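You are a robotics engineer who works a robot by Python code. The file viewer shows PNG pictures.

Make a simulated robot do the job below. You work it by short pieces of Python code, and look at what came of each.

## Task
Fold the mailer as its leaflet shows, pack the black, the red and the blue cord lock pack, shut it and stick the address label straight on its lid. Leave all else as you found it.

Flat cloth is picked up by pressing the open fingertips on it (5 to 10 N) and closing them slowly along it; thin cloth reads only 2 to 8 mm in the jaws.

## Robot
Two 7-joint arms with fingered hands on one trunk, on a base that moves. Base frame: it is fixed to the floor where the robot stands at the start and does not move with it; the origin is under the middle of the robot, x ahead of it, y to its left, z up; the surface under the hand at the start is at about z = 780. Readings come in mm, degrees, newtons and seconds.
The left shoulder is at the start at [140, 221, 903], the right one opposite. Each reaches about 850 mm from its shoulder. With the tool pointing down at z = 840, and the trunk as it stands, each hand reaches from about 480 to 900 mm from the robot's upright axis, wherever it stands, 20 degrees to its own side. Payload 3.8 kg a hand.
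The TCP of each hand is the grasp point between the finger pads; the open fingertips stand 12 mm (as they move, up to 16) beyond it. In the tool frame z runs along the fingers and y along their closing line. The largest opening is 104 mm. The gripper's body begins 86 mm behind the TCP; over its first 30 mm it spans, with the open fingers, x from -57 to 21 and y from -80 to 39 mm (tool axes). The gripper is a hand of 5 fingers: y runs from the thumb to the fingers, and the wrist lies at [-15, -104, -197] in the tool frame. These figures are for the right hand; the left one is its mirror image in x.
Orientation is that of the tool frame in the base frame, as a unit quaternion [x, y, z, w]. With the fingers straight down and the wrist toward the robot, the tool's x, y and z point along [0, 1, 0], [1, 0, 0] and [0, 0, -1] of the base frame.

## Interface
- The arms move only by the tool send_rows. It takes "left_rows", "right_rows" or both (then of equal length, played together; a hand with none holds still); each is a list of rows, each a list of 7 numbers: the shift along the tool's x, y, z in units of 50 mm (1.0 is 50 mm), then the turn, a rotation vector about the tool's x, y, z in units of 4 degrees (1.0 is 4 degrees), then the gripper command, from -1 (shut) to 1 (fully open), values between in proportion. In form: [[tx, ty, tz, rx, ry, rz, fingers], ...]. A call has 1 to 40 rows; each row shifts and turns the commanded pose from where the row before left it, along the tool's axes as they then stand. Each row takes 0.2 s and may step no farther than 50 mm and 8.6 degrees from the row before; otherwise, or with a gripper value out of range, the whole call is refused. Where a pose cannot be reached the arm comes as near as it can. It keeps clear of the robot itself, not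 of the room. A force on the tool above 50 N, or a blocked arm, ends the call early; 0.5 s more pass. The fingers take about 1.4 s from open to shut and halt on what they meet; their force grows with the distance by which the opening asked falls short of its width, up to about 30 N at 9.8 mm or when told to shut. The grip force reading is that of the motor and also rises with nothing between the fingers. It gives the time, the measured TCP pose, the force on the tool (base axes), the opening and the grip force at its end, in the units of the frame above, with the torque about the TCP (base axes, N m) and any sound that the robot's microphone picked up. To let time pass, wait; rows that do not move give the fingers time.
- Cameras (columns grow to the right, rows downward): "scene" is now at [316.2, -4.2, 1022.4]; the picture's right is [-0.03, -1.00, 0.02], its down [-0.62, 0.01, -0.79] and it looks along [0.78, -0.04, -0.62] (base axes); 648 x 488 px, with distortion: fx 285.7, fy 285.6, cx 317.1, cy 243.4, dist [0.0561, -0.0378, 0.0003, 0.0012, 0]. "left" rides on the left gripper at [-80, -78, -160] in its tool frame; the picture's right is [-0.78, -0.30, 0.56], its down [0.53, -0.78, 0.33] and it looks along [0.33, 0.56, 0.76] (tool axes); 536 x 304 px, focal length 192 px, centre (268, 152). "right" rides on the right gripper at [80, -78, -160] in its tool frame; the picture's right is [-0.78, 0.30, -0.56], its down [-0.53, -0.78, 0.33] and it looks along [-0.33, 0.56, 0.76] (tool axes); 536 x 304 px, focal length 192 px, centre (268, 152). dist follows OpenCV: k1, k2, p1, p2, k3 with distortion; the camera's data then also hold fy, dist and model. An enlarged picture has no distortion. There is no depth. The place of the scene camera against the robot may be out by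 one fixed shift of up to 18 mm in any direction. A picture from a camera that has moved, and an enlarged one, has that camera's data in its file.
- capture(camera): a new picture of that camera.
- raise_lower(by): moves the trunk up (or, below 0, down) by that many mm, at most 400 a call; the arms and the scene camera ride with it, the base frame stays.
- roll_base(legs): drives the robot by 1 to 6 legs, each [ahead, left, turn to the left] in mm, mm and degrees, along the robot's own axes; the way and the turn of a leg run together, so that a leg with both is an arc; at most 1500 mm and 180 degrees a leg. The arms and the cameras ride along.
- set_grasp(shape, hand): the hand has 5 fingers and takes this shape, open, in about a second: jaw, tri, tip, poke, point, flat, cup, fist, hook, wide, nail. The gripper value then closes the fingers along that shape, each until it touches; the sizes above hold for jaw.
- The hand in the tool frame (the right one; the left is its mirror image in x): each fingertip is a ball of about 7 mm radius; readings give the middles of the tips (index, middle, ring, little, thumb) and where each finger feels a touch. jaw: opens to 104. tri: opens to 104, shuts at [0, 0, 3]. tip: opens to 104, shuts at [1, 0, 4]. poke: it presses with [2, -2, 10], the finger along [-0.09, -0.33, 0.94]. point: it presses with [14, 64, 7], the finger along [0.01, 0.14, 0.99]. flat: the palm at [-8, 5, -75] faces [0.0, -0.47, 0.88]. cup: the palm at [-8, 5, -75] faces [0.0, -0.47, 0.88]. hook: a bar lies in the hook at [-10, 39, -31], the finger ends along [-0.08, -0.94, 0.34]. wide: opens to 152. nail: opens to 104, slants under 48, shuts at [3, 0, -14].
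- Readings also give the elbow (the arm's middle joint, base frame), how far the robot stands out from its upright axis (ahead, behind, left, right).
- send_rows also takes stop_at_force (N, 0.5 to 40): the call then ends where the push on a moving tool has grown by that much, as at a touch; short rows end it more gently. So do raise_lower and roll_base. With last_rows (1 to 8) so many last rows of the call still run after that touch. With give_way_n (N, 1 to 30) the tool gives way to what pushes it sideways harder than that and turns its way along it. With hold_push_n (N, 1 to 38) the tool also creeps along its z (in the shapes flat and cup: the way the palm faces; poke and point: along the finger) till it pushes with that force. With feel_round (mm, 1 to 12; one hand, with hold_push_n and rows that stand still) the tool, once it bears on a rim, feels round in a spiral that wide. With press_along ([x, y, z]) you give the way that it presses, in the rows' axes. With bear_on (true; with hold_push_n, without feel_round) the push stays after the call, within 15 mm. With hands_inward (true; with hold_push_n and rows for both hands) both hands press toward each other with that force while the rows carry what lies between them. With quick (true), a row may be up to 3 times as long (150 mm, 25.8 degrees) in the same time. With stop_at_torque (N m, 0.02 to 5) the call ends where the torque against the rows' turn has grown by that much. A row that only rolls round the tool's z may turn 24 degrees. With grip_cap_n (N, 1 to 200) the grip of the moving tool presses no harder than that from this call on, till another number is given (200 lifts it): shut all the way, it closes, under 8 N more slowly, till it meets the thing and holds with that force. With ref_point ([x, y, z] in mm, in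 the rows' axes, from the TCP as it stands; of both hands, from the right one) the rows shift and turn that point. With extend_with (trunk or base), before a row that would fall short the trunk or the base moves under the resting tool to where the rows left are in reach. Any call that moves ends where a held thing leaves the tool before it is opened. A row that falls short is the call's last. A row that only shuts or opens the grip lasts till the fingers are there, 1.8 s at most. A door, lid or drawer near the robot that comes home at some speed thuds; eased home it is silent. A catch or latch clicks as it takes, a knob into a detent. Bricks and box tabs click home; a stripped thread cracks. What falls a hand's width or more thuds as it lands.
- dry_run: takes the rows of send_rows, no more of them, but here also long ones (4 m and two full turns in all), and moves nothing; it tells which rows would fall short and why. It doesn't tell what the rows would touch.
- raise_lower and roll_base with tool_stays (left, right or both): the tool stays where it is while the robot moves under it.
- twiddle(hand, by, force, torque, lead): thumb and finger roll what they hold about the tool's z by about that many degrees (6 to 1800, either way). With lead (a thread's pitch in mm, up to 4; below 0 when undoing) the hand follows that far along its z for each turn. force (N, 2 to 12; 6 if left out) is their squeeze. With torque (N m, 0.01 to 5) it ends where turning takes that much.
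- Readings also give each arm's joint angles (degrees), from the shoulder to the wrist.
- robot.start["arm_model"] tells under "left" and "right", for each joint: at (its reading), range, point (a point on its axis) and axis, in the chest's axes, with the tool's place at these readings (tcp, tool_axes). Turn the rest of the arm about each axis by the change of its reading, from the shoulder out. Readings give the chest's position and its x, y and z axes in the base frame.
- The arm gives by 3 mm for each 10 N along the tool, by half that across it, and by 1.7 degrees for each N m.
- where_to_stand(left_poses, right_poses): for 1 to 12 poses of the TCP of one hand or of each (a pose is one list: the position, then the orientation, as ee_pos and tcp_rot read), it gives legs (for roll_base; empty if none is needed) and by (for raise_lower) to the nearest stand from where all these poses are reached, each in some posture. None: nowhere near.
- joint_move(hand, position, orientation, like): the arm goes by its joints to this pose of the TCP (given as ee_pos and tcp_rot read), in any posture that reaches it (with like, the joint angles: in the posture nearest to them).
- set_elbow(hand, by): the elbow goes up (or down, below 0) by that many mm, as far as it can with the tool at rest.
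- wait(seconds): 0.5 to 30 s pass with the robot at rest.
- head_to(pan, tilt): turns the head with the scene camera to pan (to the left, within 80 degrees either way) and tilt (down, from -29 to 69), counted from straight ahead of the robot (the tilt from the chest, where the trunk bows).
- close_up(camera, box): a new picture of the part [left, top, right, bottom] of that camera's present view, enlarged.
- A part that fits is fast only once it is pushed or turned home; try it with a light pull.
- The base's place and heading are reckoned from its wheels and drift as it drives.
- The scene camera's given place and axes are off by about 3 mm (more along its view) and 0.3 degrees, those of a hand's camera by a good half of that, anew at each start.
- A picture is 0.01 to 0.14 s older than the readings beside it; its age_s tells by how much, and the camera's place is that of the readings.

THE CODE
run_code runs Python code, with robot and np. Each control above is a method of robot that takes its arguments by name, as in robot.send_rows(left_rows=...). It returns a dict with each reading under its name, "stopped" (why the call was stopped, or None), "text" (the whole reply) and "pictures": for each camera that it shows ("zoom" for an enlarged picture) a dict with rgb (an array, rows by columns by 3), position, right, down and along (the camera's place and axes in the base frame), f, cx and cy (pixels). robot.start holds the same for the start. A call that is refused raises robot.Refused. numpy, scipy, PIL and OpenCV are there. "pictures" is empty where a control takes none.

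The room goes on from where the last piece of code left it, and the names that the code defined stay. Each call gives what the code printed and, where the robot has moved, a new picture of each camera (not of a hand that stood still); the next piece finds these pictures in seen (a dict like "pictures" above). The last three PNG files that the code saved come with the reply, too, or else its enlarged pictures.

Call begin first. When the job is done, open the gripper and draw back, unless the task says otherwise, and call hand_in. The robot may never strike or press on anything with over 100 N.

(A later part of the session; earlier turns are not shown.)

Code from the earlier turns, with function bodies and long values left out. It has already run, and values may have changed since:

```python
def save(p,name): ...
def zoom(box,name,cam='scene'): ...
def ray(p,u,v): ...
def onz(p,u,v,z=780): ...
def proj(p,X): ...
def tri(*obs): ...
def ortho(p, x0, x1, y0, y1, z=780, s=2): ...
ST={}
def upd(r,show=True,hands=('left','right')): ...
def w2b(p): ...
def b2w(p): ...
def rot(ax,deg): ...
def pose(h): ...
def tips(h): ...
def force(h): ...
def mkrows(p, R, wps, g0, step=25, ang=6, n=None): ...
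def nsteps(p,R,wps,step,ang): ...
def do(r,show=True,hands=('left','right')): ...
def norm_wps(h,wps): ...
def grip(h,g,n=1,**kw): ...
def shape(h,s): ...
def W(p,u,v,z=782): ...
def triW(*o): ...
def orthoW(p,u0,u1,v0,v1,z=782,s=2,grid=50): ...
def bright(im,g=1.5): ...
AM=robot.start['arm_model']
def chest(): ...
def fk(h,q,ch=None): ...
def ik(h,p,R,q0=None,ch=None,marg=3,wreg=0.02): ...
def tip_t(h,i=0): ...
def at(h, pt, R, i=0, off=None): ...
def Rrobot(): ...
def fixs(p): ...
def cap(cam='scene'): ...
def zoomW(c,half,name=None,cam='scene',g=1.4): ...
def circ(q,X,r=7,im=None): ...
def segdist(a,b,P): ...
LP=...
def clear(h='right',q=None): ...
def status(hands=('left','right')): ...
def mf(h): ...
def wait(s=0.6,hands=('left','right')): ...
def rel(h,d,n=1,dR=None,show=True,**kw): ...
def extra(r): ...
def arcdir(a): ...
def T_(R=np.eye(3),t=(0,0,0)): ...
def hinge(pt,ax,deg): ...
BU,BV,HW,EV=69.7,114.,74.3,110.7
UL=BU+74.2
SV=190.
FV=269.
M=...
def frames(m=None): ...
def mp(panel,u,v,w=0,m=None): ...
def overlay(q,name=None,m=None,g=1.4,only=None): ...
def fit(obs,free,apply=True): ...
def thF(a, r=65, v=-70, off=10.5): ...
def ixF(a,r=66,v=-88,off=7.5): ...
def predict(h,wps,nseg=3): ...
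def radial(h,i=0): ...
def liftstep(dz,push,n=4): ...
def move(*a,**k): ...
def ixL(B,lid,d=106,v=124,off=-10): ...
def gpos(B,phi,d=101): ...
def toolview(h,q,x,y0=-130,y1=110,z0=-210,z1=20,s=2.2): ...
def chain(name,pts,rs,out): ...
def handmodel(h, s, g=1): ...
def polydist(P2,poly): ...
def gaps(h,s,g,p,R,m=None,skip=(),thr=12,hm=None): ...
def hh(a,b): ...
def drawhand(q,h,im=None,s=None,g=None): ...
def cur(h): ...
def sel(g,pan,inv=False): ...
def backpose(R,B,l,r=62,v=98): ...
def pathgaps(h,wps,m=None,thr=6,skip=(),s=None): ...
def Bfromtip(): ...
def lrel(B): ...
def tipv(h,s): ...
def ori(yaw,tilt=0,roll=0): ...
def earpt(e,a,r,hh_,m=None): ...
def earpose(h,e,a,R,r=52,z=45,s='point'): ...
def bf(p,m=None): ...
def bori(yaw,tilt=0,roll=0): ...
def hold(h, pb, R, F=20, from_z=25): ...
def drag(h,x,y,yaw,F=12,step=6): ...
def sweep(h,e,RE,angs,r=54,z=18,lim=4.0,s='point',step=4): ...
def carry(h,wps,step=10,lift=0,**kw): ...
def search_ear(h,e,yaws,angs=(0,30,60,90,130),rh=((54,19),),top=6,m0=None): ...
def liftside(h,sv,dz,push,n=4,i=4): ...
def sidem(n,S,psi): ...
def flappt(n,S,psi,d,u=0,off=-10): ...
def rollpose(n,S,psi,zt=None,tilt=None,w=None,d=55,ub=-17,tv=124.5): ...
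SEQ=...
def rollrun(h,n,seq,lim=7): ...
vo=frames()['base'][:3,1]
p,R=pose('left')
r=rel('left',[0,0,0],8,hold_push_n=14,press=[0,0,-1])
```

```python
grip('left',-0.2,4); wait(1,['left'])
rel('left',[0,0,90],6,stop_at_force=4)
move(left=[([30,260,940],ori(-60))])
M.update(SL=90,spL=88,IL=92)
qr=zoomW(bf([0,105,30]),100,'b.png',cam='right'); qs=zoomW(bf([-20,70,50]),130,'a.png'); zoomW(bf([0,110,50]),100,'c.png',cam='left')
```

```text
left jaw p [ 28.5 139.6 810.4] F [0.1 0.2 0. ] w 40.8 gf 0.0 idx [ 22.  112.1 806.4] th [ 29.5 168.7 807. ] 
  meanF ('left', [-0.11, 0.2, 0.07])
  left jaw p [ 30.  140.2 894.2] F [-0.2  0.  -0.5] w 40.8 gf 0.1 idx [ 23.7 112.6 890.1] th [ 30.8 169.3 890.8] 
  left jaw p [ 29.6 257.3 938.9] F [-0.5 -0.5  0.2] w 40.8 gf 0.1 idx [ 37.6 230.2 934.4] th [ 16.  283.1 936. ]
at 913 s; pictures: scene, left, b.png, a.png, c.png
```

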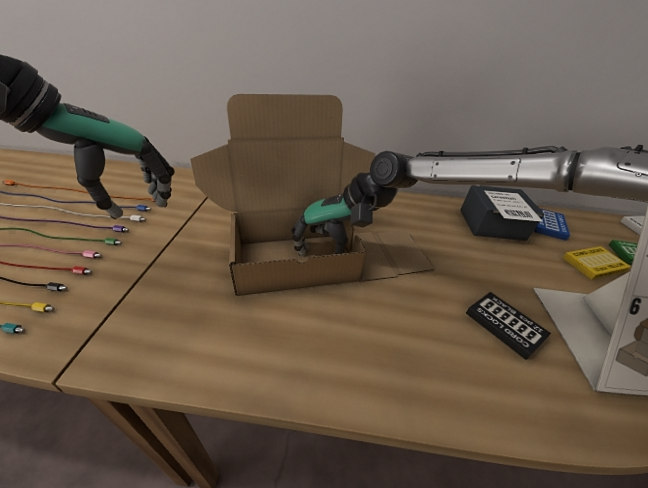

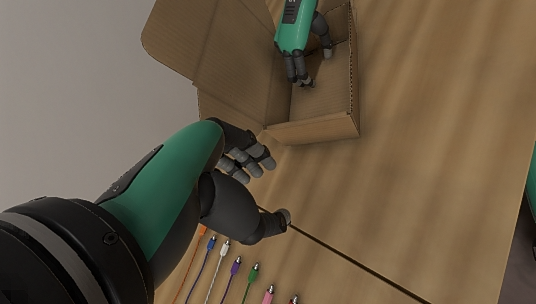

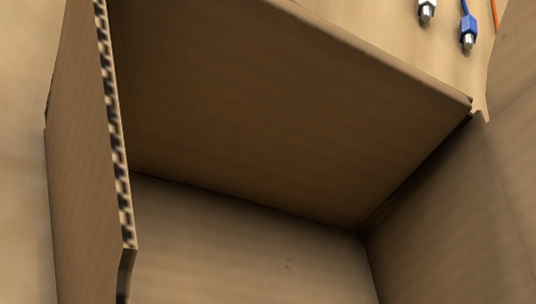

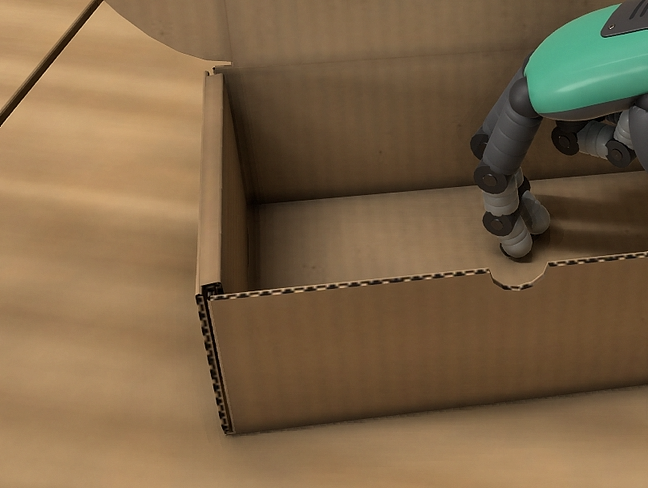

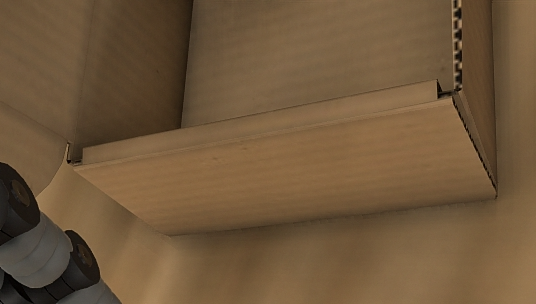

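```python
QUIET=set()
rel('right',[0,0,15],2,show=False); move(right=[(pose('right')[0]+[-10,0,110],None)],step=20,show=False); move(right=[([-130,-150,960],ori(25))],show=False)
RG=bori(-90,0); pg=bf([-17,111,42])
w=[(pg+[0,0,70],RG,-0.25),(pg,RG)]; print(pathgaps('left',w,thr=8)); move(left=w[:1],show=False); move(left=w[1:],step=15,stop_at_force=3)
grip('left',-0.7,2,grip_cap_n=20); grip('left',-1,3)
carry('left',[(55,110,-12),(65,178,-22)],stop_at_force=6,lift=1)
qs=zoomW(bf([0,-60,30]),280); overlay(qs,'a.png')
```

```text
touch right i W[ 56.1  16.9 784.1] m W[ 75.2   0.5 784. ] t W[ 23.3 -47.2 783.9]
{}
  left jaw p [ 26.3 140.4 823.5] F [ 0.5 -0.1 -0.1] w 39.1 gf 0.1 idx [ 20.9 113.2 818.6] th [ 25.9 166.9 819.9] 
  left jaw p [ 26.2 140.3 823.5] F [-0.1 -0.  -0.5] w 14.3 gf 0.1 idx [ 20.4 124.5 819.6] th [ 25.7 156.9 820.1] 
  touch left i W[ 20.  134.6 819.2] m W[ 37.2 136.8 818.7] r W[ 53.7 138.2 823.1] l W[ 68.1 139.9 835. ] t W[ 26.7 144.9 820.7]
  left jaw p [ 26.2 140.5 823.2] F [-0.1  1.1  0.7] w 3.2 gf 19.9 idx [ 21.5 130.8 819. ] th [ 25.5 149.5 820.4] 
  touch left i W[ 59.9 243.9 819.3] m W[ 78.5 240.7 818.5] r W[ 94.6 239.2 822.7] l W[109.3 235.3 835.3] t W[ 69.8 251.5 820.4]
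  >> left hand out of reach, approached as far as the arm can: row 14 (row 14: the arm is stretched; short by 8.0 mm and 1.0 degrees)
  left jaw p [ 69.1 247.9 823. ] F [ 0.2  0.5 -0.6] w 2.4 gf 19.7 idx [ 59.7 240.1 818.6] th [ 71.1 256.2 820.8] 
Traceback (most recent call last):
  File "code108", line 6, in <module>
    carry('left',[(55,110,-12),(65,178,-22)],stop_at_force=6,lift=1)
    ~~~~~^^^^^^^^^^^^^^^^^^^^^^^^^^^^^^^^^^^^^^^^^^^^^^^^^^^^^^^^^^^
  File "code84", line 9, in carry
    r=move(**{h:w},step=step,ang=2.5,**kw); M.update(x=x,y=y,yaw=yaw); return r
  File "code46", line 4, in move
    if not k.get('dry') and 'out of reach' in r['text']: raise Exception('fell short')
                                                         ^^^^^^^^^^^^^^^^^^^^^^^^^^^^^
Exception: fell short
at 931 s; pictures: scene, right, left
```

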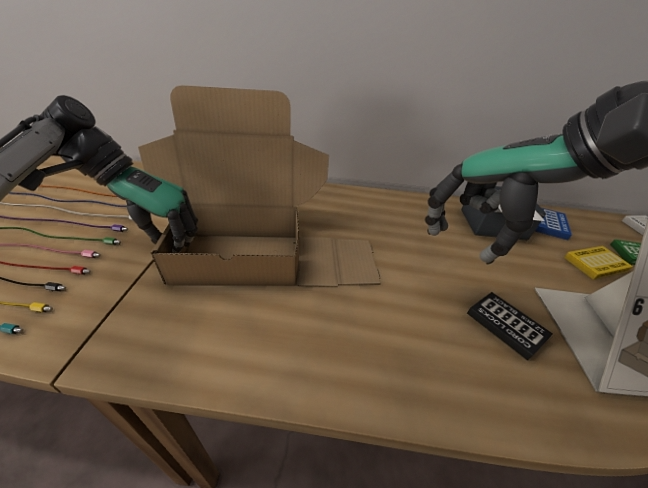

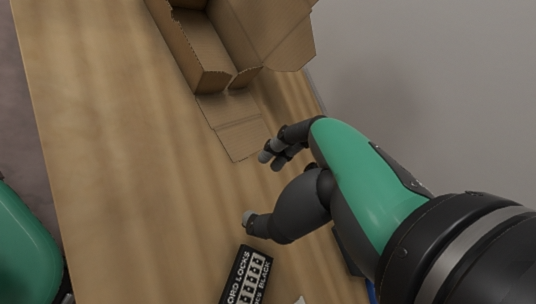

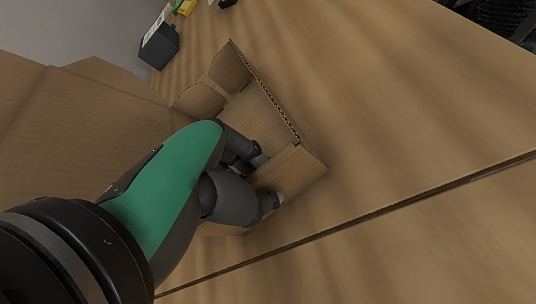

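```python
move(left=[([48,295,823.5],ori(-104))],step=10,stop_at_force=6)
grip('left',-0.25,3,grip_cap_n=200); rel('left',[-8,0,85],6,stop_at_force=4,show=False)
shape('left','tri'); grip('left',0,2)
move(left=[([20,230,930],ori(-65))],show=False)
M.update(x=45,y=185,yaw=-10)
do(robot.head_to(pan=-3,tilt=24),False)
qs=zoomW(bf([0,-60,30]),250); overlay(qs,'a.png'); qr=zoomW(bf([0,-150,20]),170,cam='right'); overlay(qr,'b.png')
```

```text
touch left i W[ 40.8 291.1 820.2] m W[ 57.8 289.1 819.9] r W[ 74.3 286.4 824.8] l W[ 88.2 284.  837.2] t W[ 50.7 298.7 821.4]
  left jaw p [ 49.3 295.  824.6] F [-0.2 -0.3  0. ] w 2.1 gf 20.1 idx [ 41.4 286.8 821.2] th [ 51.1 303.4 822.5] 
  left jaw p [ 49.3 294.5 824.8] F [-0.5 -0.8  0.5] w 34.4 gf 0.1 idx [ 37.6 271.4 820.3] th [ 56.3 321.2 820.4] 
  left tri p [ 40.  294.6 909.8] F [0.4 0.7 0. ] w 51.8 gf 0.0 idx [ 22.6 264.2 906.2] th [ 48.3 327.9 907.4]
at 948 s; pictures: scene, left, a.png, b.png
```

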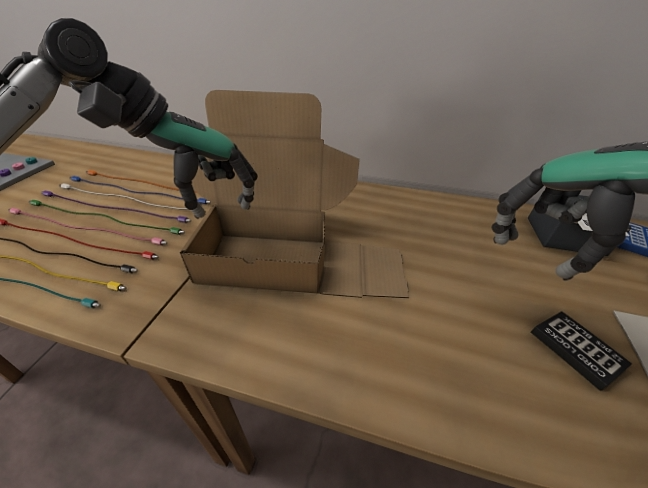

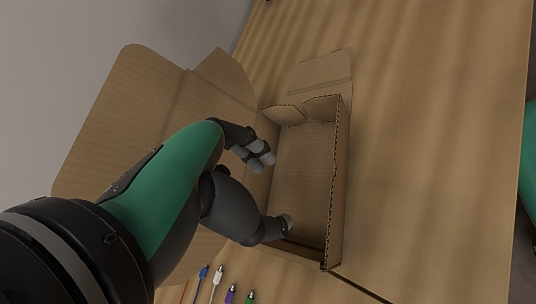

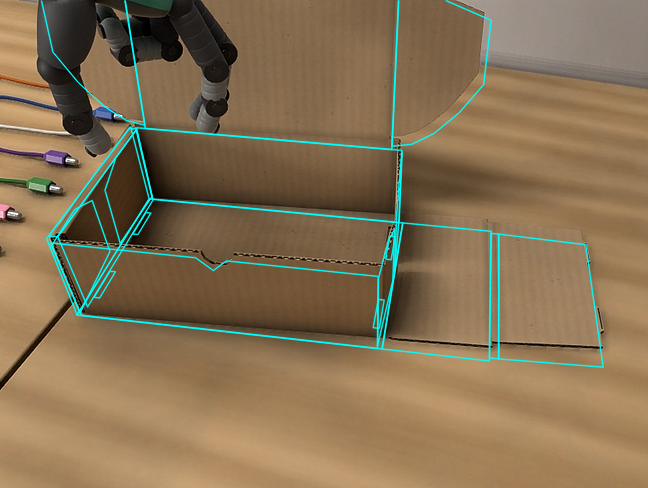

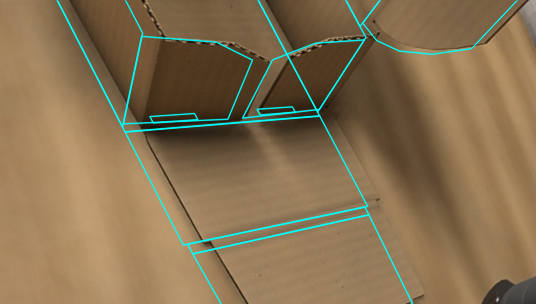

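```python
fit([(qs,'F',(-BU-HW,10.5),(201,250)),(qs,'F',(-BU-HW,-10.5),(234,254)),(qs,'SR',(-BU,-SV),(491,343)),(qs,'SR',(BU,-SV),(487,219)),(qs,'B',(UL,-EV),(400,139)),(qs,'F',(-BU-HW,-EV),(380,263)),(qs,'IR',(-64,-FV),(603,346)),(qr,'SR',(BU,-SV),(380,198)),(qr,'SR',(-BU,-SV),(207,240)),(qr,'B',(UL,-EV),(378,32))],['x','y','yaw','F','B'])
overlay(qs,'a.png');overlay(qr,'b.png')
TT=np.array([-0.9,-34.4,-12.0])
for yaw in (75,90):
    R=bori(yaw,-15); out=[]
    for X in (bf([0,-285,8]),bf([0,-260,70]),bf([0,-190,125])):
        q,e1,e2=ik('right',X-R@TT,R,wreg=0.01); out.append((e1,e2,min(list(clear('right',q).values())[:3])))
    print(yaw,out)
for k in SEQ[::2]:
    p,R,g=rollpose('R',**k); q,e1,e2=ik('right',p,R,wreg=0.01); print(k['S'],k['psi'],p,e1,e2,clear('right',q))
```

```text
{'x': 53.5, 'y': 184.5, 'yaw': -8.0, 'F': 87.7, 'B': 87.3} err [0.1 1.7 0.6 0.3 1.3 1.7 1.2 0.6 1.1 0.8]
75 [(0.0, 0.0, 45), (0.0, 0.0, 62), (0.0, 0.0, 101)]
90 [(1.7, 1.1, 52), (0.0, 0.0, 65), (0.0, 0.0, 101)]
52 24 [  4.3 -43.1 881.7] 0.0 0.0 {'upper': 111, 'fore': 45, 'hand': 202, 'elbow': array([-312., -332., 1063.])}
72 42 [ 13.1  19.  897.8] 0.0 0.0 {'upper': 103, 'fore': 76, 'hand': 257, 'elbow': array([-289., -307., 1069.])}
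90 55 [ 20.6  72.8 884.3] 2.9 2.7 {'upper': 102, 'fore': 97, 'hand': 306, 'elbow': array([-270., -282., 1071.])}
90 90 [ 24.1  97.3 860. ] 5.5 2.4 {'upper': 105, 'fore': 106, 'hand': 332, 'elbow': array([-260., -266., 1072.])}
90 120 [ 24.1  97.5 839.6] 15.9 5.3 {'upper': 106, 'fore': 109, 'hand': 340, 'elbow': array([-260., -265., 1073.])}
90 150 [ 23.1  90.2 819.9] 22.6 7.8 {'upper': 106, 'fore': 110, 'hand': 341, 'elbow': array([-260., -265., 1073.])}
90 172 [ 21.8  81.1 809.2] 21.7 7.5 {'upper': 106, 'fore': 109, 'hand': 338, 'elbow': array([-260., -266., 1072.])}
at 948 s; pictures: a.png, b.png
```

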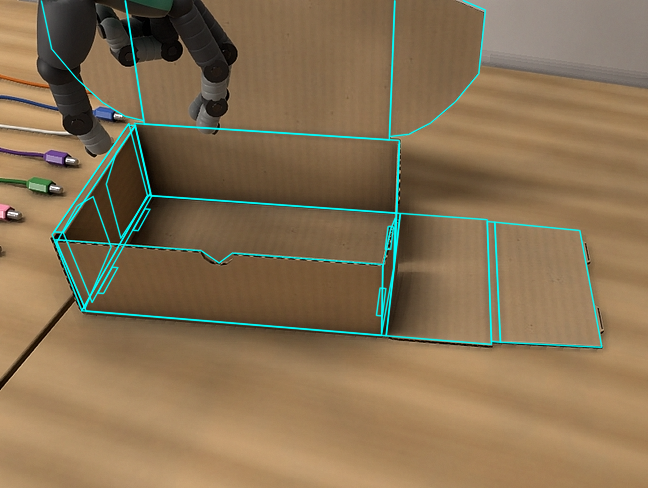

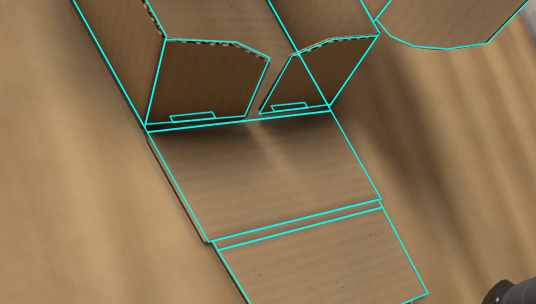

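```python
cp,C=chest()
def evalshift(d,poses,h='right'):
    ch=(cp+np.array(d,float),C);q=np.array(ST[h+'_joint angles']);E=0;c=999;mg=99
    for p,R in poses:
        q,e1,e2=ik(h,p,R,q,ch=ch,wreg=0.01);E=max(E,e1,e2);rg=np.array(AM[h]['range']);mg=min(mg,(q-rg[:,0]).min(),(rg[:,1]-q).min())
        pp,RR,pts=fk(h,q,ch); c=min(c,segdist(pts[1],pts[3],LP)-60,segdist(pts[3],pts[5],LP)-55)
    return E,round(c),round(mg)
R=bori(85,-15)
PS=[(bf([0,-285,8])-R@TT,R),(bf([0,-190,125])-R@TT,R)]+[rollpose('R',**k)[:2] for k in SEQ[::3]]
for d in ([0,0,0],[50,0,0],[0,80,0],[50,80,0],[50,130,0],[80,130,0],[50,80,-50],[50,80,50]):
    print(d,evalshift(d,PS),evalshift(d,[(bf([0,45,12]),bori(-55))],'left')[0])
```

```text
[0, 0, 0] (21.7, 45, 3) 0
[50, 0, 0] (4.8, 24, 3) 0
[0, 80, 0] (2.7, 80, 3) 0
[50, 80, 0] (0, 74, 22) 0
[50, 130, 0] (0, 109, 15) 0
[80, 130, 0] (0, 97, 17) 0
[50, 80, -50] (0, 58, 4) 0
[50, 80, 50] (0, 89, 22) 0
at 948 s; pictures: none, as the robot has not moved
```

```python
move(left=[([-20,200,960],ori(-55))],show=False)
r=do(robot.roll_base(legs=[[50,110,0]],stop_at_force=10)); print(r['robot x, y, heading'])
do(robot.head_to(pan=-16,tilt=28),False)
shape('right','nail'); grip('right',0,4)
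move(left=[(bf([0,45,125]),bori(-55))],right=[(bf([0,-280,110]),bori(75,-15))])
qs=zoomW(bf([0,-80,30]),230); overlay(qs,'a.png'); qr=zoomW(bf([0,-180,10]),140,cam='right'); overlay(qr,'b.png'); ql=zoomW(bf([0,-80,20]),160,cam='left'); overlay(ql,'c.png')
```

```text
left tri p [ 29.5 308.  958. ] F [-0.  -0.4  0.3] w 51.9 gf 0.1 idx [ 41.2 274.9 954.6] th [  9.7 335.9 955.3] 
  right tri p [-80.6 -44.9 959. ] F [ 0.1 -0.3 -0.3] w 50.4 gf 0.1 idx [-54.7 -22.9 954.4] th [-110.7  -58.4  956.1] clr 196
[-64.1, 313.0, 32.3]
  right nail p [-79.9 -44.5 959.2] F [-0.  -0.6 -0.1] w 51.4 gf 0.0 idx [-50.3 -28.8 970.2] th [-111.8  -57.7  971.3] clr 197
  left tri p [ 59.6 229.5 906.9] F [ 0.3 -0.8  0. ] w 51.9 gf 0.1 idx [ 66.3 195.1 903.5] th [ 44.  260.1 904.3] 
  right nail p [ 14.4 -92.2 891.8] F [ 0.2 -1.   0.8] w 51.1 gf 0.0 idx [ 24.  -64.4 911.3] th [  -1.1 -125.3  894.3] clr 76
at 958 s; pictures: scene, right, left, a.png, b.png, c.png
```

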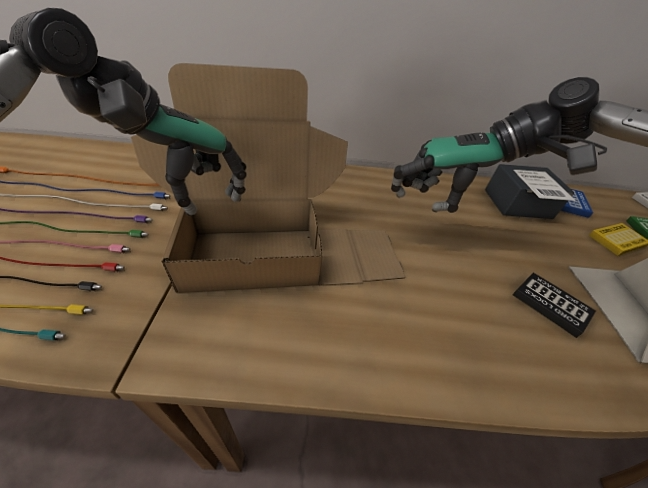

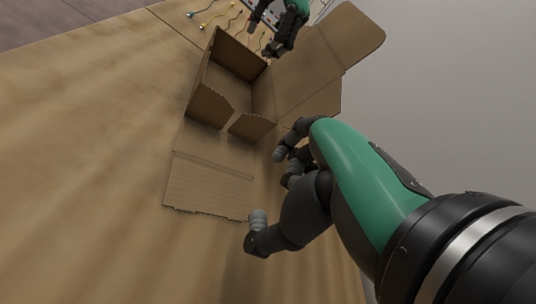

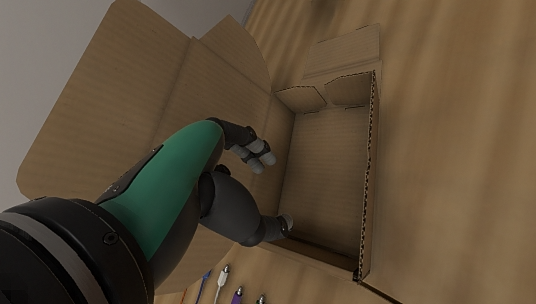

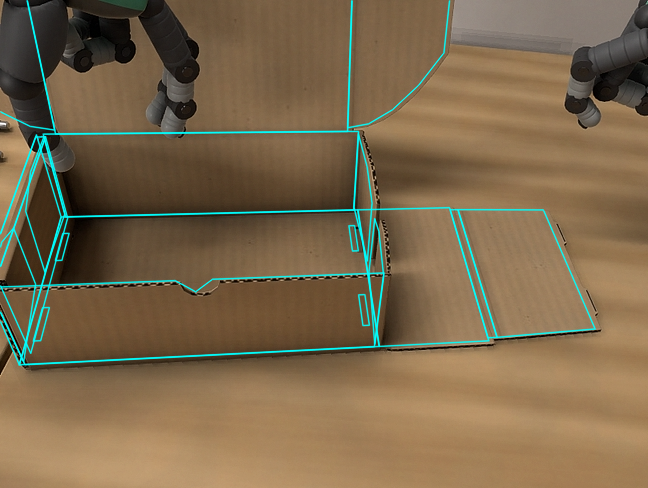

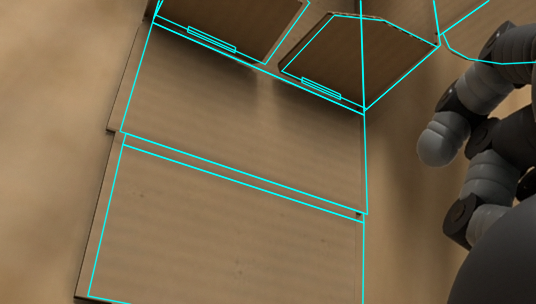

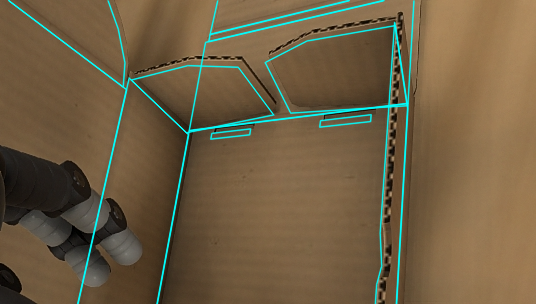

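```python
fit([(qs,'F',(-BU-HW,10.5),(181,283)),(qs,'F',(-BU-HW,-10.5),(218,281)),(qs,'SR',(-BU,-SV),(494,342)),(qs,'SR',(BU,-SV),(454,208)),(qs,'B',(UL,-EV),(363,130)),(qs,'F',(-BU-HW,-EV),(387,273)),(qr,'SR',(BU,-SV),(362,213)),(qr,'SR',(-BU,-SV),(109,129)),(ql,'base',(22.5,-105),(253,128)),(ql,'base',(-22.5,-105),(324,119)),(ql,'B',(UL,-EV),(131,75))],['x','y','yaw','F','B'])
RHL=bori(-55); print(gaps('left','tri',0,bf([0,42,12]),RHL,thr=10,skip=('i_tip','m_tip','t_tip')))
hold('left',[0,42],RHL,28)
QUIET={'left'}
TT=np.array(ST['right_fingertips'][4]); RN=bori(85,-15)
w=[(bf([0,-FV-14,60])-RN@TT,RN),(bf([0,-FV-14,14])-RN@TT,RN)];print(pathgaps('right',w),predict('right',w)[:2])
move(right=w,step=15,stop_at_force=3)
move(right=[(bf([0,-FV-14,0])-RN@TT,RN)],step=1.5,stop_at_force=2)
din=frames()['base'][:3,1]
for i in range(7):
    rel('right',2.5*din,2,show=False); wait(0.5,['right'])
    if mf('right')@din<-4.5: break
QUIET={'right','left'}
for k in range(18):
    f,ang=liftside('right',-1,9,5 if k<4 else (3 if k<10 else 1.8))
    if f<0.5 or ang>56: break
qs=zoomW(bf([0,-170,60]),160,'a.png'); zoomW(tips('right')[4],50,'b.png',cam='right'); status()
```

```text
{'x': 50.0, 'y': 182.0, 'yaw': -8.0, 'F': 88.8, 'B': 85.0} err [0.9 0.5 1.1 1.3 1.1 1.3 2.3 2.3 1.5 1.8 1. ]
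{'i/base': 8.2, 'm/base': 8.2}
STOPPED: stopped in row 10 (left hand): the force on the tool changed by as much as was asked; the commanded pose now lies on the row's line, as far along as the tool go
  touch left t W[ 35.5 254.1 784. ]
  touch left i W[ 61.1 186.  781.4] m W[ 79.9 199.3 781.4] t W[ 37.9 254.5 781.8]
  left tri p [ 57.2 222.5 793.9] F [ 1.1  0.5 28.9] w 51.6 gf 0.0 idx [ 63.9 188.2 790.6] th [ 41.6 253.1 791.1] 
{} (82, 0)
  right nail p [ 20.9 -64.  794.4] F [1.1 0.  0.2] w 51.1 gf 0.0 idx [ 25.8 -34.9 813.8] th [ 12.9 -99.2 797.7] clr 83
STOPPED: stopped in row 9 (right hand): the force on the tool changed by as much as was asked; the commanded pose now lies on the row's line, as far along as the tool go
  touch right t W[ 14.  -99.8 780.9]
  right nail p [ 21.  -63.7 786.2] F [0.8 0.1 1.9] w 51.9 gf 0.0 idx [ 25.5 -34.4 805.4] th [ 13.3 -99.  789.8] clr 85
  touch right t W[ 14.3 -99.  779.5]
  touch right t W[  13.4 -100.   779.1]
  meanF ('right', [-0.29, -0.63, 1.97])
  touch right t W[ 13.3 -95.6 780.1]
  touch right t W[ 14.6 -97.2 781.3]
  meanF ('right', [0.33, 0.26, 0.64])
  touch right t W[ 16.  -94.8 781.2]
  touch right t W[ 16.8 -93.3 781.4]
  meanF ('right', [-0.2, -0.18, 0.77])
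  touch right t W[ 17.4 -85.1 782.6]
  touch right t W[ 17.  -86.1 783. ]
  meanF ('right', [0.93, -2.22, 1.08])
  touch right t W[ 16.7 -85.1 781.6]
  touch right t W[ 15.9 -84.9 782.2]
  meanF ('right', [0.61, -6.71, 1.78])
tip [ 13.7 -89.6 795.2] ang 3.7 r 160.3 Frad 6.5 Ftan -0.3
tip [ 12.7 -89.6 805.7] ang 7.4 r 161.5 Frad 4.3 Ftan -0.5
tip [ 13.3 -87.7 815. ] ang 10.7 r 161.0 Frad 4.9 Ftan -0.3
tip [ 12.3 -86.4 821.4] ang 13.1 r 161.2 Frad 4.6 Ftan -0.4
tip [ 13.  -82.1 831.9] ang 17.1 r 159.7 Frad 2.4 Ftan -0.4
tip [ 16.5 -77.7 840.2] ang 20.5 r 157.8 Frad 0.9 Ftan -0.3
tip [ 17.9 -71.2 846.4] ang 23.5 r 154.0 Frad -0.3 Ftan -0.1
  left tri p [ 57.6 221.  794.5] F [ 2.3 -0.3 27.2] w 52.2 gf 0.0 idx [ 65.8 186.9 789.9] th [ 42.6 251.5 791.1] 
  right nail p [ 25.6 -36.4 843.7] F [-0.4  0.1 -0.2] w 51.0 gf 0.1 idx [ 30.2  -7.1 862.9] th [ 17.9 -71.2 846.4] clr 105
at 993 s; pictures: scene, right, left, a.png, b.png
```

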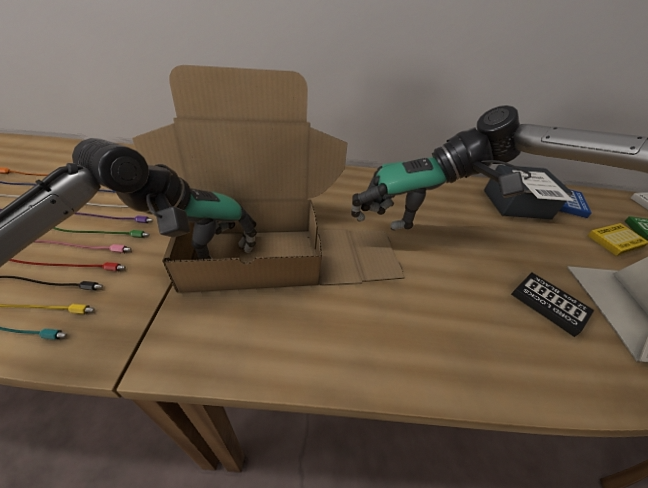

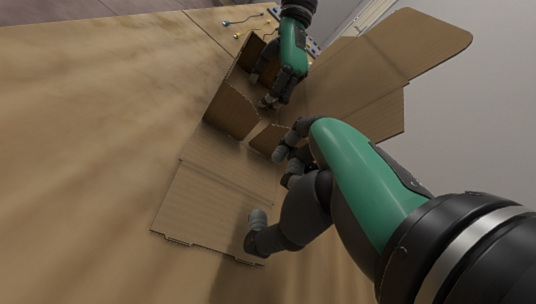

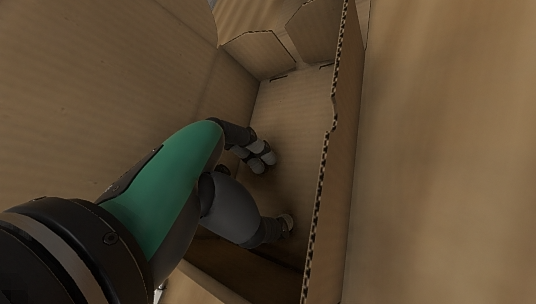

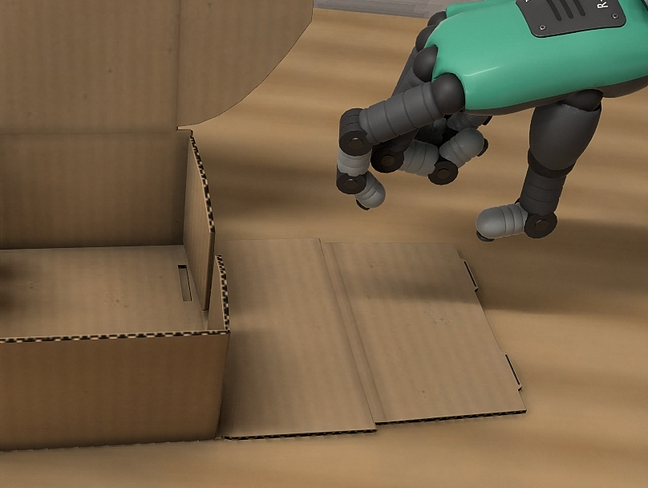

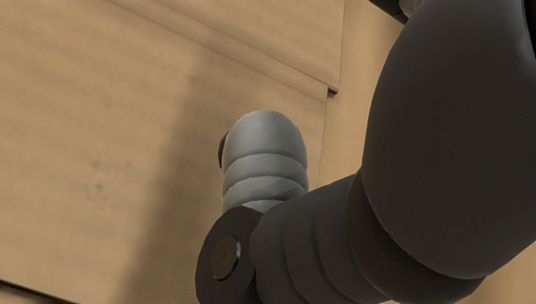

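```python
QUIET={'left'}
w=[(bf([0,-FV-14,50])-RN@TT,RN),(bf([0,-FV-12,14])-RN@TT,RN)]
move(right=w,step=15,stop_at_force=3,show=False)
move(right=[(bf([0,-FV-12,0])-RN@TT,RN)],step=1.5,stop_at_force=2,show=False)
for i in range(7):
    rel('right',2.5*din,2,show=False); wait(0.5,['right'])
    if mf('right')@din<-4.5: break
QUIET={'right','left'}
for k in range(22):
    f,ang=liftside('right',-1,8,5.5 if k<9 else (3.5 if k<14 else 2),n=5)
    if f<0.45 or ang>56: break
qs=zoomW(bf([0,-170,60]),160,'a.png'); zoomW(tips('right')[4],50,'b.png',cam='right'); status()
```

```text
STOPPED: stopped in row 10 (right hand): the force on the tool changed by as much as was asked; the commanded pose now lies on the row's line, as far along as the tool g
  touch right t W[ 12.  -98.5 780.8]
  touch right t W[ 13.1 -94.8 780.8]
  touch right t W[ 14.4 -94.7 781. ]
  meanF ('right', [-0.82, -0.05, 1.29])
  touch right t W[ 14.2 -92.1 780.4]
  touch right t W[ 14.5 -92.5 780.2]
  meanF ('right', [0.09, -0.47, 1.46])
  touch right t W[ 13.9 -88.2 780. ]
  touch right t W[ 13.9 -89.3 779.7]
  meanF ('right', [0.4, -1.85, 2.39])
  touch right t W[ 14.1 -85.3 783.1]
  touch right t W[ 13.9 -84.5 782.1]
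  meanF ('right', [1.04, -5.75, 3.44])
tip [  9.3 -90.9 795.3] ang 3.6 r 162.2 Frad 6.6 Ftan -0.6
tip [ 11.1 -88.9 802. ] ang 6.1 r 160.5 Frad 3.8 Ftan -0.6
tip [ 11.1 -88.2 811.3] ang 9.4 r 161.1 Frad 3.4 Ftan -0.0
tip [ 11.9 -85.  817.2] ang 11.7 r 159.0 Frad 4.5 Ftan -0.3
tip [ 12.5 -83.6 826. ] ang 14.9 r 159.6 Frad 5.2 Ftan -0.1
tip [ 13.  -79.8 832.6] ang 17.6 r 157.8 Frad 4.3 Ftan -0.1
tip [ 11.9 -77.1 840.7] ang 20.6 r 158.0 Frad 3.9 Ftan -0.3
tip [ 13.5 -71.8 848. ] ang 23.9 r 155.7 Frad 0.3 Ftan 0.3
tip [ 16.  -60.8 851.5] ang 26.9 r 147.1 Frad 0.2 Ftan 0.1
  left tri p [ 56.4 221.1 794.1] F [ 0.8  0.4 27.9] w 52.4 gf 0.0 idx [ 63.6 187.1 790.6] th [ 41.5 251.  790.6] 
  right nail p [ 25.2 -25.6 849.4] F [-0.3 -0.8  0.3] w 51.1 gf 0.0 idx [ 30.1   3.5 868.7] th [ 16.  -60.8 851.5] clr 109
at 1021 s; pictures: scene, right, a.png, b.png
```

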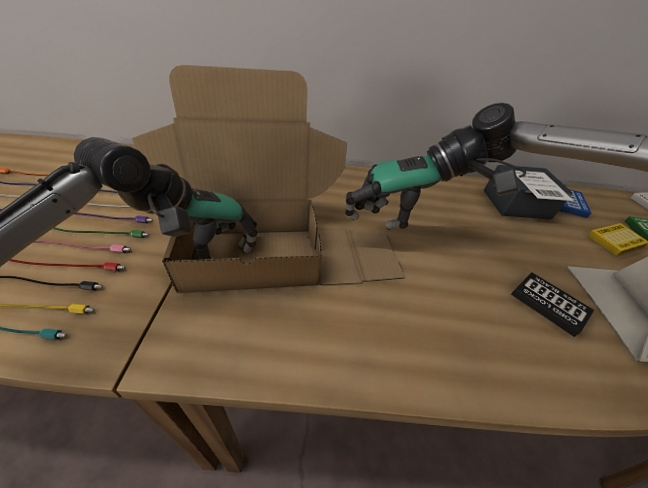

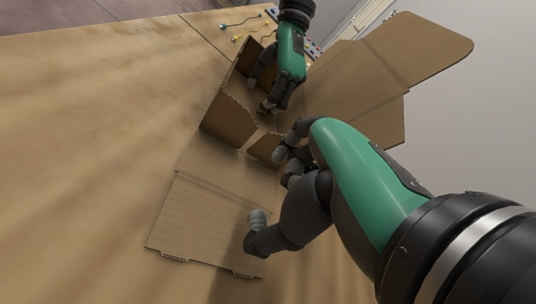

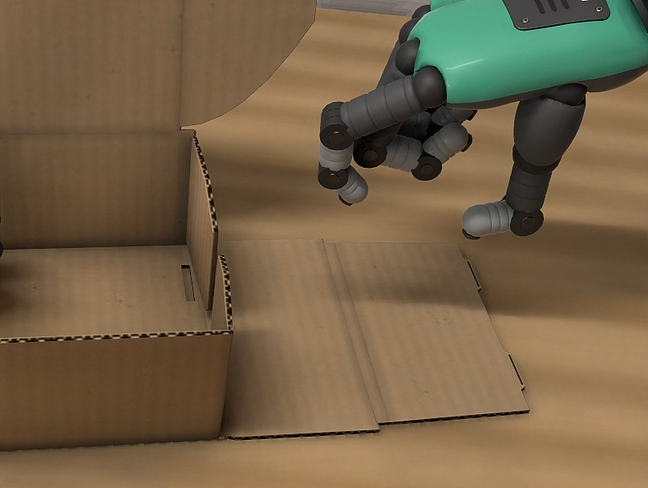

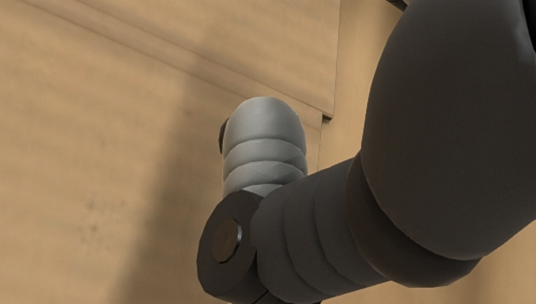

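```python
QUIET={'left'}
w=[(bf([0,-FV-14,50])-RN@TT,RN),(bf([0,-FV-12,14])-RN@TT,RN)]
move(right=w,step=15,stop_at_force=3,show=False)
move(right=[(bf([0,-FV-12,0])-RN@TT,RN)],step=1.5,stop_at_force=2,show=False)
QUIET={'right','left'}
for i in range(7):
    rel('right',2.5*din,2,show=False); wait(0.5,['right'])
    if mf('right')@din<-6: break
def liftabout(h,C,out,dz,push,n=4,i=4):
    def rad():
        d=tips(h)[i]-[0,0,5]-C; d=(d@out)*out+d[2]*np.array([0,0,1.]); return d/np.linalg.norm(d),np.linalg.norm(d)
    rd,rr=rad(); tg=-rd[2]*out+(rd@out)*np.array([0,0,1.])
    rel(h,tg*dz-rd*(dz*dz/(2*rr)),n,hold_push_n=push,press=-rd,show=False)
    do(robot.wait(seconds=0.5),False); f=mf(h); rd,rr=rad(); tg=-rd[2]*out+(rd@out)*np.array([0,0,1.])
    ang=np.degrees(np.arctan2(rd[2],rd@out)); print('tip',tips(h)[i],'ang %.1f r %.1f Frad %.1f Ftan %.1f'%(ang,rr,f@rd,f@tg))
    return np.linalg.norm(f),ang
for k in range(16):
    f,ang=liftabout('right',bf([0,-193,0]),-din,7,7 if k<8 else 5)
    if f<0.8 or ang>74: break
qs=zoomW(bf([0,-170,60]),160,'a.png'); zoomW(tips('right')[4],50,'b.png',cam='right'); status()
```

```text
STOPPED: stopped in row 8 (right hand): the force on the tool changed by as much as was asked; the commanded pose now lies on the row's line, as far along as the tool go
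  touch right t W[ 15.7 -97.5 779.9]
  meanF ('right', [-0.13, 0.45, 0.83])
  meanF ('right', [-0.43, 0.37, 1.32])
  meanF ('right', [0.55, -1.99, 1.56])
  meanF ('right', [0.79, -5.8, 5.12])
  meanF ('right', [0.73, -10.75, 5.74])
tip [ 12.3 -88.3 791.5] ang 3.2 r 80.0 Frad 9.4 Ftan -0.8
tip [ 12.9 -88.5 800.1] ang 9.3 r 81.1 Frad 7.9 Ftan -0.2
tip [ 12.  -88.  806.9] ang 14.0 r 82.1 Frad 7.3 Ftan -0.5
tip [ 12.1 -86.8 812.6] ang 18.1 r 82.5 Frad 7.3 Ftan -1.0
tip [ 12.2 -82.8 820.5] ang 24.2 r 81.7 Frad 7.0 Ftan -0.9
tip [ 11.8 -80.1 828.2] ang 29.8 r 82.9 Frad 6.9 Ftan -1.2
tip [ 13.8 -76.9 834.2] ang 34.6 r 83.1 Frad 6.3 Ftan -1.2
tip [ 15.5 -72.3 838.9] ang 39.2 r 82.1 Frad 7.0 Ftan -0.9
tip [ 13.6 -66.6 845.4] ang 45.1 r 82.5 Frad 4.9 Ftan -1.2
tip [ 14.9 -61.4 849.8] ang 49.9 r 82.1 Frad 4.7 Ftan -0.8
tip [ 15.5 -56.8 854.3] ang 54.3 r 82.8 Frad 4.1 Ftan -1.3
tip [ 18.4 -47.4 854.3] ang 60.2 r 77.6 Frad -0.1 Ftan -0.1
  left tri p [ 57.1 221.5 794.2] F [-0.2  2.7 27.1] w 51.6 gf 0.0 idx [ 65.  189.2 791. ] th [ 42.  251.7 790.8] 
  right nail p [ 27.1 -11.8 851.7] F [-0.2  1.2 -0.1] w 51.8 gf 0.2 idx [ 32.1  17.3 871. ] th [ 18.4 -47.4 854.3] clr 115
at 1056 s; pictures: scene, right, a.png, b.png
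```

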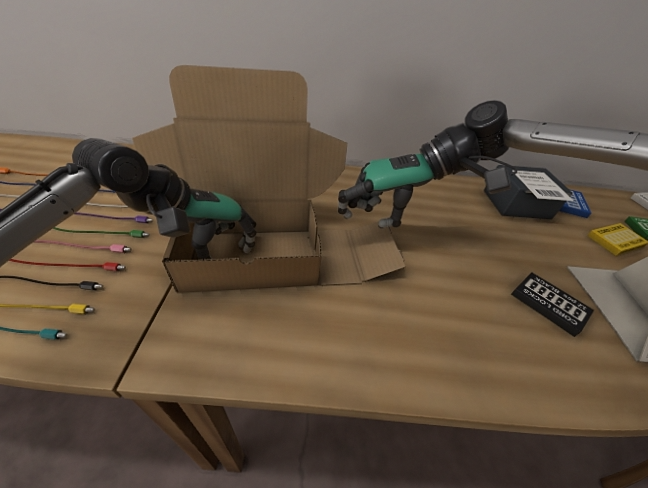

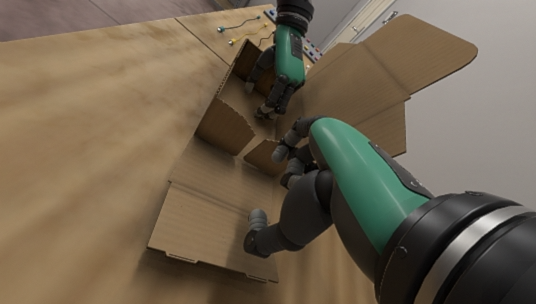

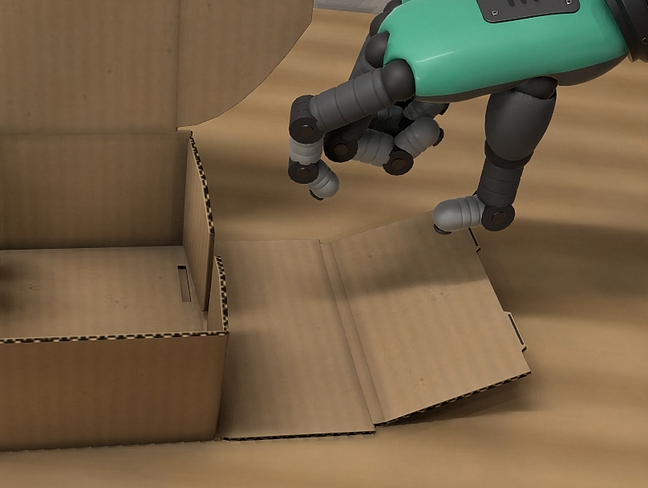

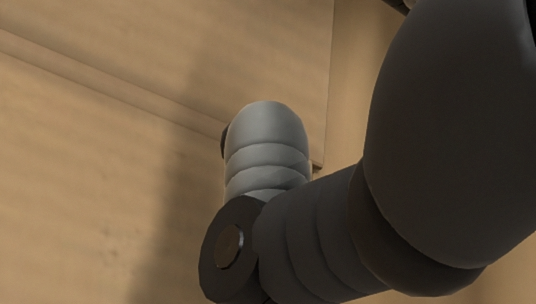

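```python
M.update(sidem('R',0,23))
fit([(qs,'IR',(-64,-FV),(531,373))],['IR']); ps0=M['spR']+M['IR']
QUIET={'left'}
w=[(bf([0,-FV-22,60])-RN@TT,RN),(bf([0,-FV-20,12])-RN@TT,RN),(flappt('R',0,ps0,58,0,-12)-RN@TT,RN)]; print(pathgaps('right',w,thr=4))
move(right=w,step=10,stop_at_force=3)
QUIET={'right','left'}
for S,psi,d in ((3,32,57),(10,40,56),(20,42,56),(32,42,57),(45,42,59)):
    p=flappt('R',S,psi,d,0)-RN@TT
    r=move(right=[(p,RN)],step=4,stop_at_force=4,show=False); wait(0.5,['right'])
    if r.get('stopped'): break
M.update(sidem('R',S,psi))
qs=zoomW(bf([0,-150,70]),160); overlay(qs,'a.png'); zoomW(tips('right')[4],60,'b.png',cam='right')
```

```text
{'IR': 11.4} err [0.1]
{'t_tip/IR': -1.0, 't/IR': 2.8}
  right nail p [ 25.2 -35.7 791.6] F [ 0.1  0.3 -0.4] w 51.8 gf 0.0 idx [ 29.9  -6.5 810.9] th [ 16.9 -71.3 794.2] clr 97
  meanF ('right', [0.38, -0.26, 0.29])
  meanF ('right', [0.2, -0.27, -0.59])
  meanF ('right', [0.06, -0.44, -0.41])
  meanF ('right', [0.3, -1.26, -0.41])
  meanF ('right', [-0.13, -0.55, -0.44])
at 1074 s; pictures: scene, right, a.png, b.png
```

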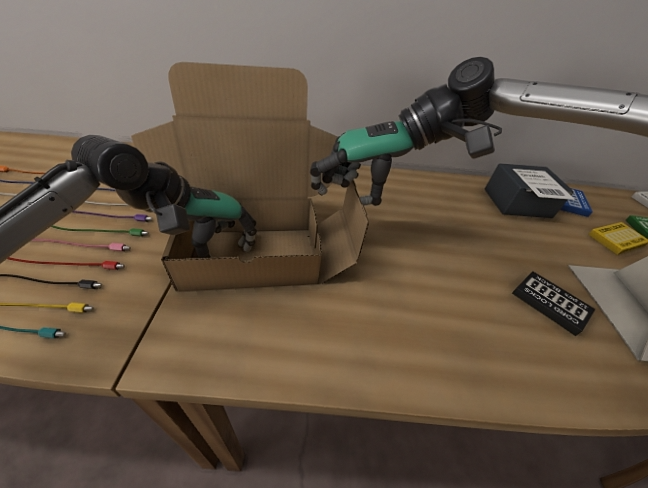

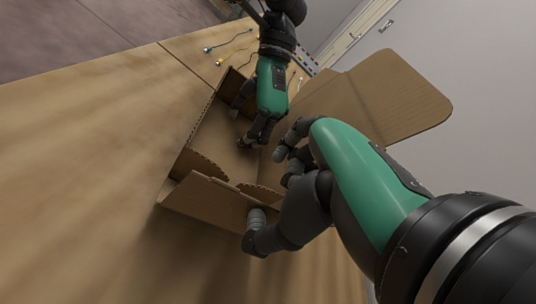

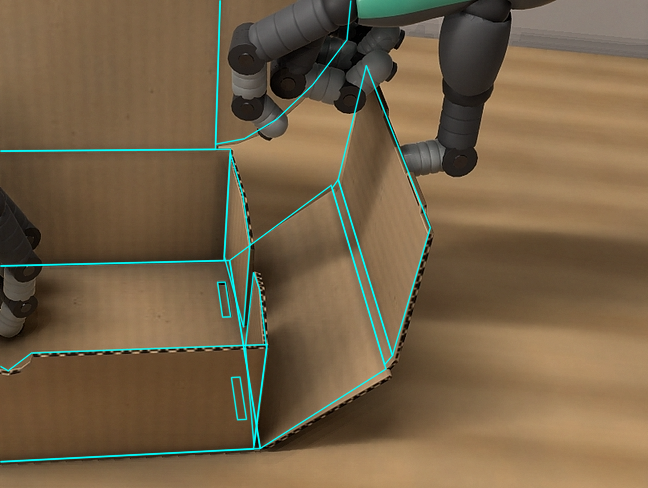

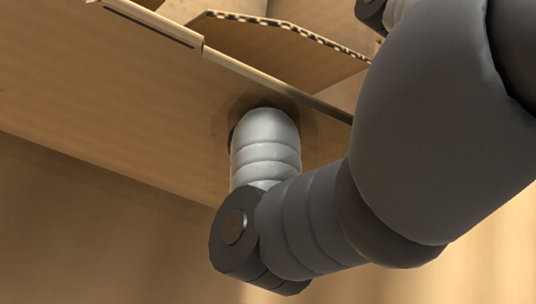

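```python
for S,psi,d in ((56,43,62),(68,44,64),(80,45,65),(88,46,66),(90,55,66)):
    p=flappt('R',S,psi,d,-6)-RN@TT
    r=move(right=[(p,RN)],step=4,stop_at_force=4,show=False); wait(0.5,['right'])
    if r.get('stopped'): break
M.update(sidem('R',S,psi)); print(hh(cur('left'),cur('right')))
qs=zoomW(bf([0,-110,70]),150); overlay(qs,'a.png'); ql=zoomW(bf([0,-110,50]),120,cam='left'); overlay(ql,'b.png')
move(right=[(flappt('R',S,psi,66,-6)-RN@TT,RN) for S,psi in ((85,45),(72,34),(58,26))],step=8,show=False)
rel('right',-din*25+[0,0,30],4)
M.update(sidem('R',56,26))
qs=zoomW(bf([0,-130,70]),160); overlay(qs,'c.png')
```

```text
meanF ('right', [-0.69, -0.73, 0.59])
  meanF ('right', [-0.35, -1.03, 0.06])
  meanF ('right', [-0.09, -0.46, 0.19])
  meanF ('right', [-0.34, -0.28, 0.39])
  meanF ('right', [-0.49, -1.17, 0.76])
(24, 'palm', 'i')
  right nail p [ 25.6  20.8 944.1] F [-0.7 -0.6  0.3] w 51.2 gf 0.0 idx [ 30.4  50.  963.5] th [ 17.  -14.2 946.8] clr 140
at 1090 s; pictures: scene, right, a.png, b.png, c.png
```

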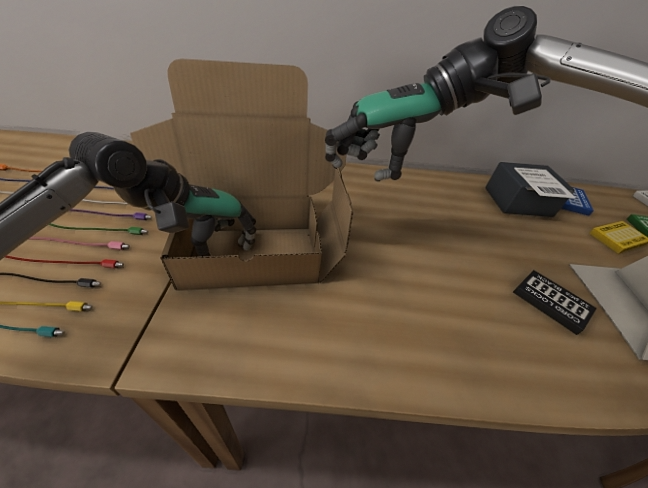

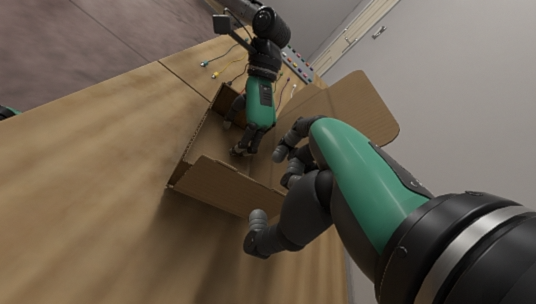

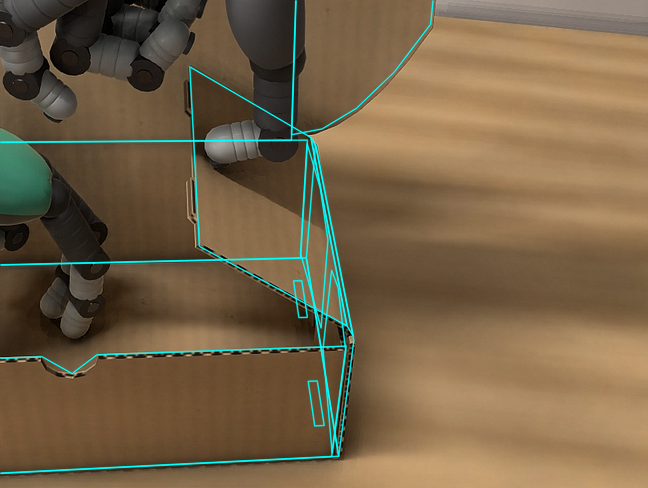

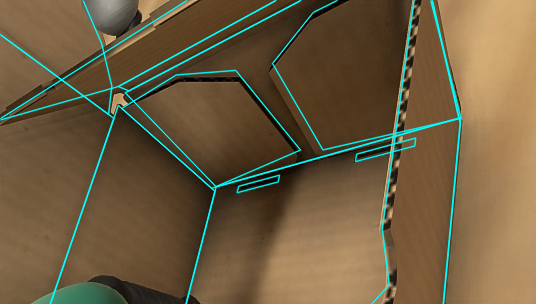

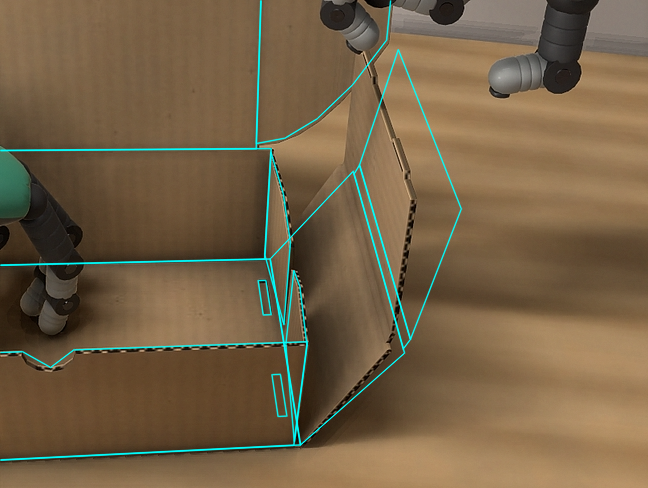

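```python
import inspect
print(SEQ)
print(M)
status()
```

```text
[{'S': 52, 'psi': 24, 'tilt': -25, 'w': 85}, {'S': 60, 'psi': 32, 'tilt': -25, 'w': 85}, {'S': 72, 'psi': 42, 'tilt': -25, 'w': 85}, {'S': 84, 'psi': 44, 'tilt': -25, 'w': 85}, {'S': 90, 'psi': 55, 'tilt': -28, 'w': 82}, {'S': 90, 'psi': 70, 'zt': 66, 'tv': 130}, {'S': 90, 'psi': 90, 'zt': 58}, {'S': 90, 'psi': 105, 'zt': 53}, {'S': 90, 'psi': 120, 'zt': 47}, {'S': 90, 'psi': 135, 'zt': 40}, {'S': 90, 'psi': 150, 'zt': 33}, {'S': 90, 'psi': 162, 'zt': 27}, {'S': 90, 'psi': 172, 'zt': 23}]
{'x': 50.0, 'y': 182.0, 'yaw': -8.0, 'z': 782, 'pitch': 0, 'roll': 0, 'F': 88.8, 'B': 85.0, 'lid': -7, 'tuck': 0.2, 'eFL': 85.3, 'eFR': 87, 'eBL': 88.9, 'eBR': 87, 'SL': 90, 'SR': 56, 'spL': 88, 'spR': 13.0, 'IL': 92, 'IR': 13.0, 'wL': 0.5, 'wR': 0}
  left tri p [ 57.3 221.4 794.3] F [ 0.4  0.7 27.8] w 51.8 gf 0.1 idx [ 65.  189.2 789.8] th [ 41.7 251.7 790.9] 
  right nail p [ 25.6  20.8 944.1] F [-0.7 -0.6  0.3] w 51.2 gf 0.0 idx [ 30.4  50.  963.5] th [ 17.  -14.2 946.8] clr 140
at 1090 s; pictures: none, as the robot has not moved
```

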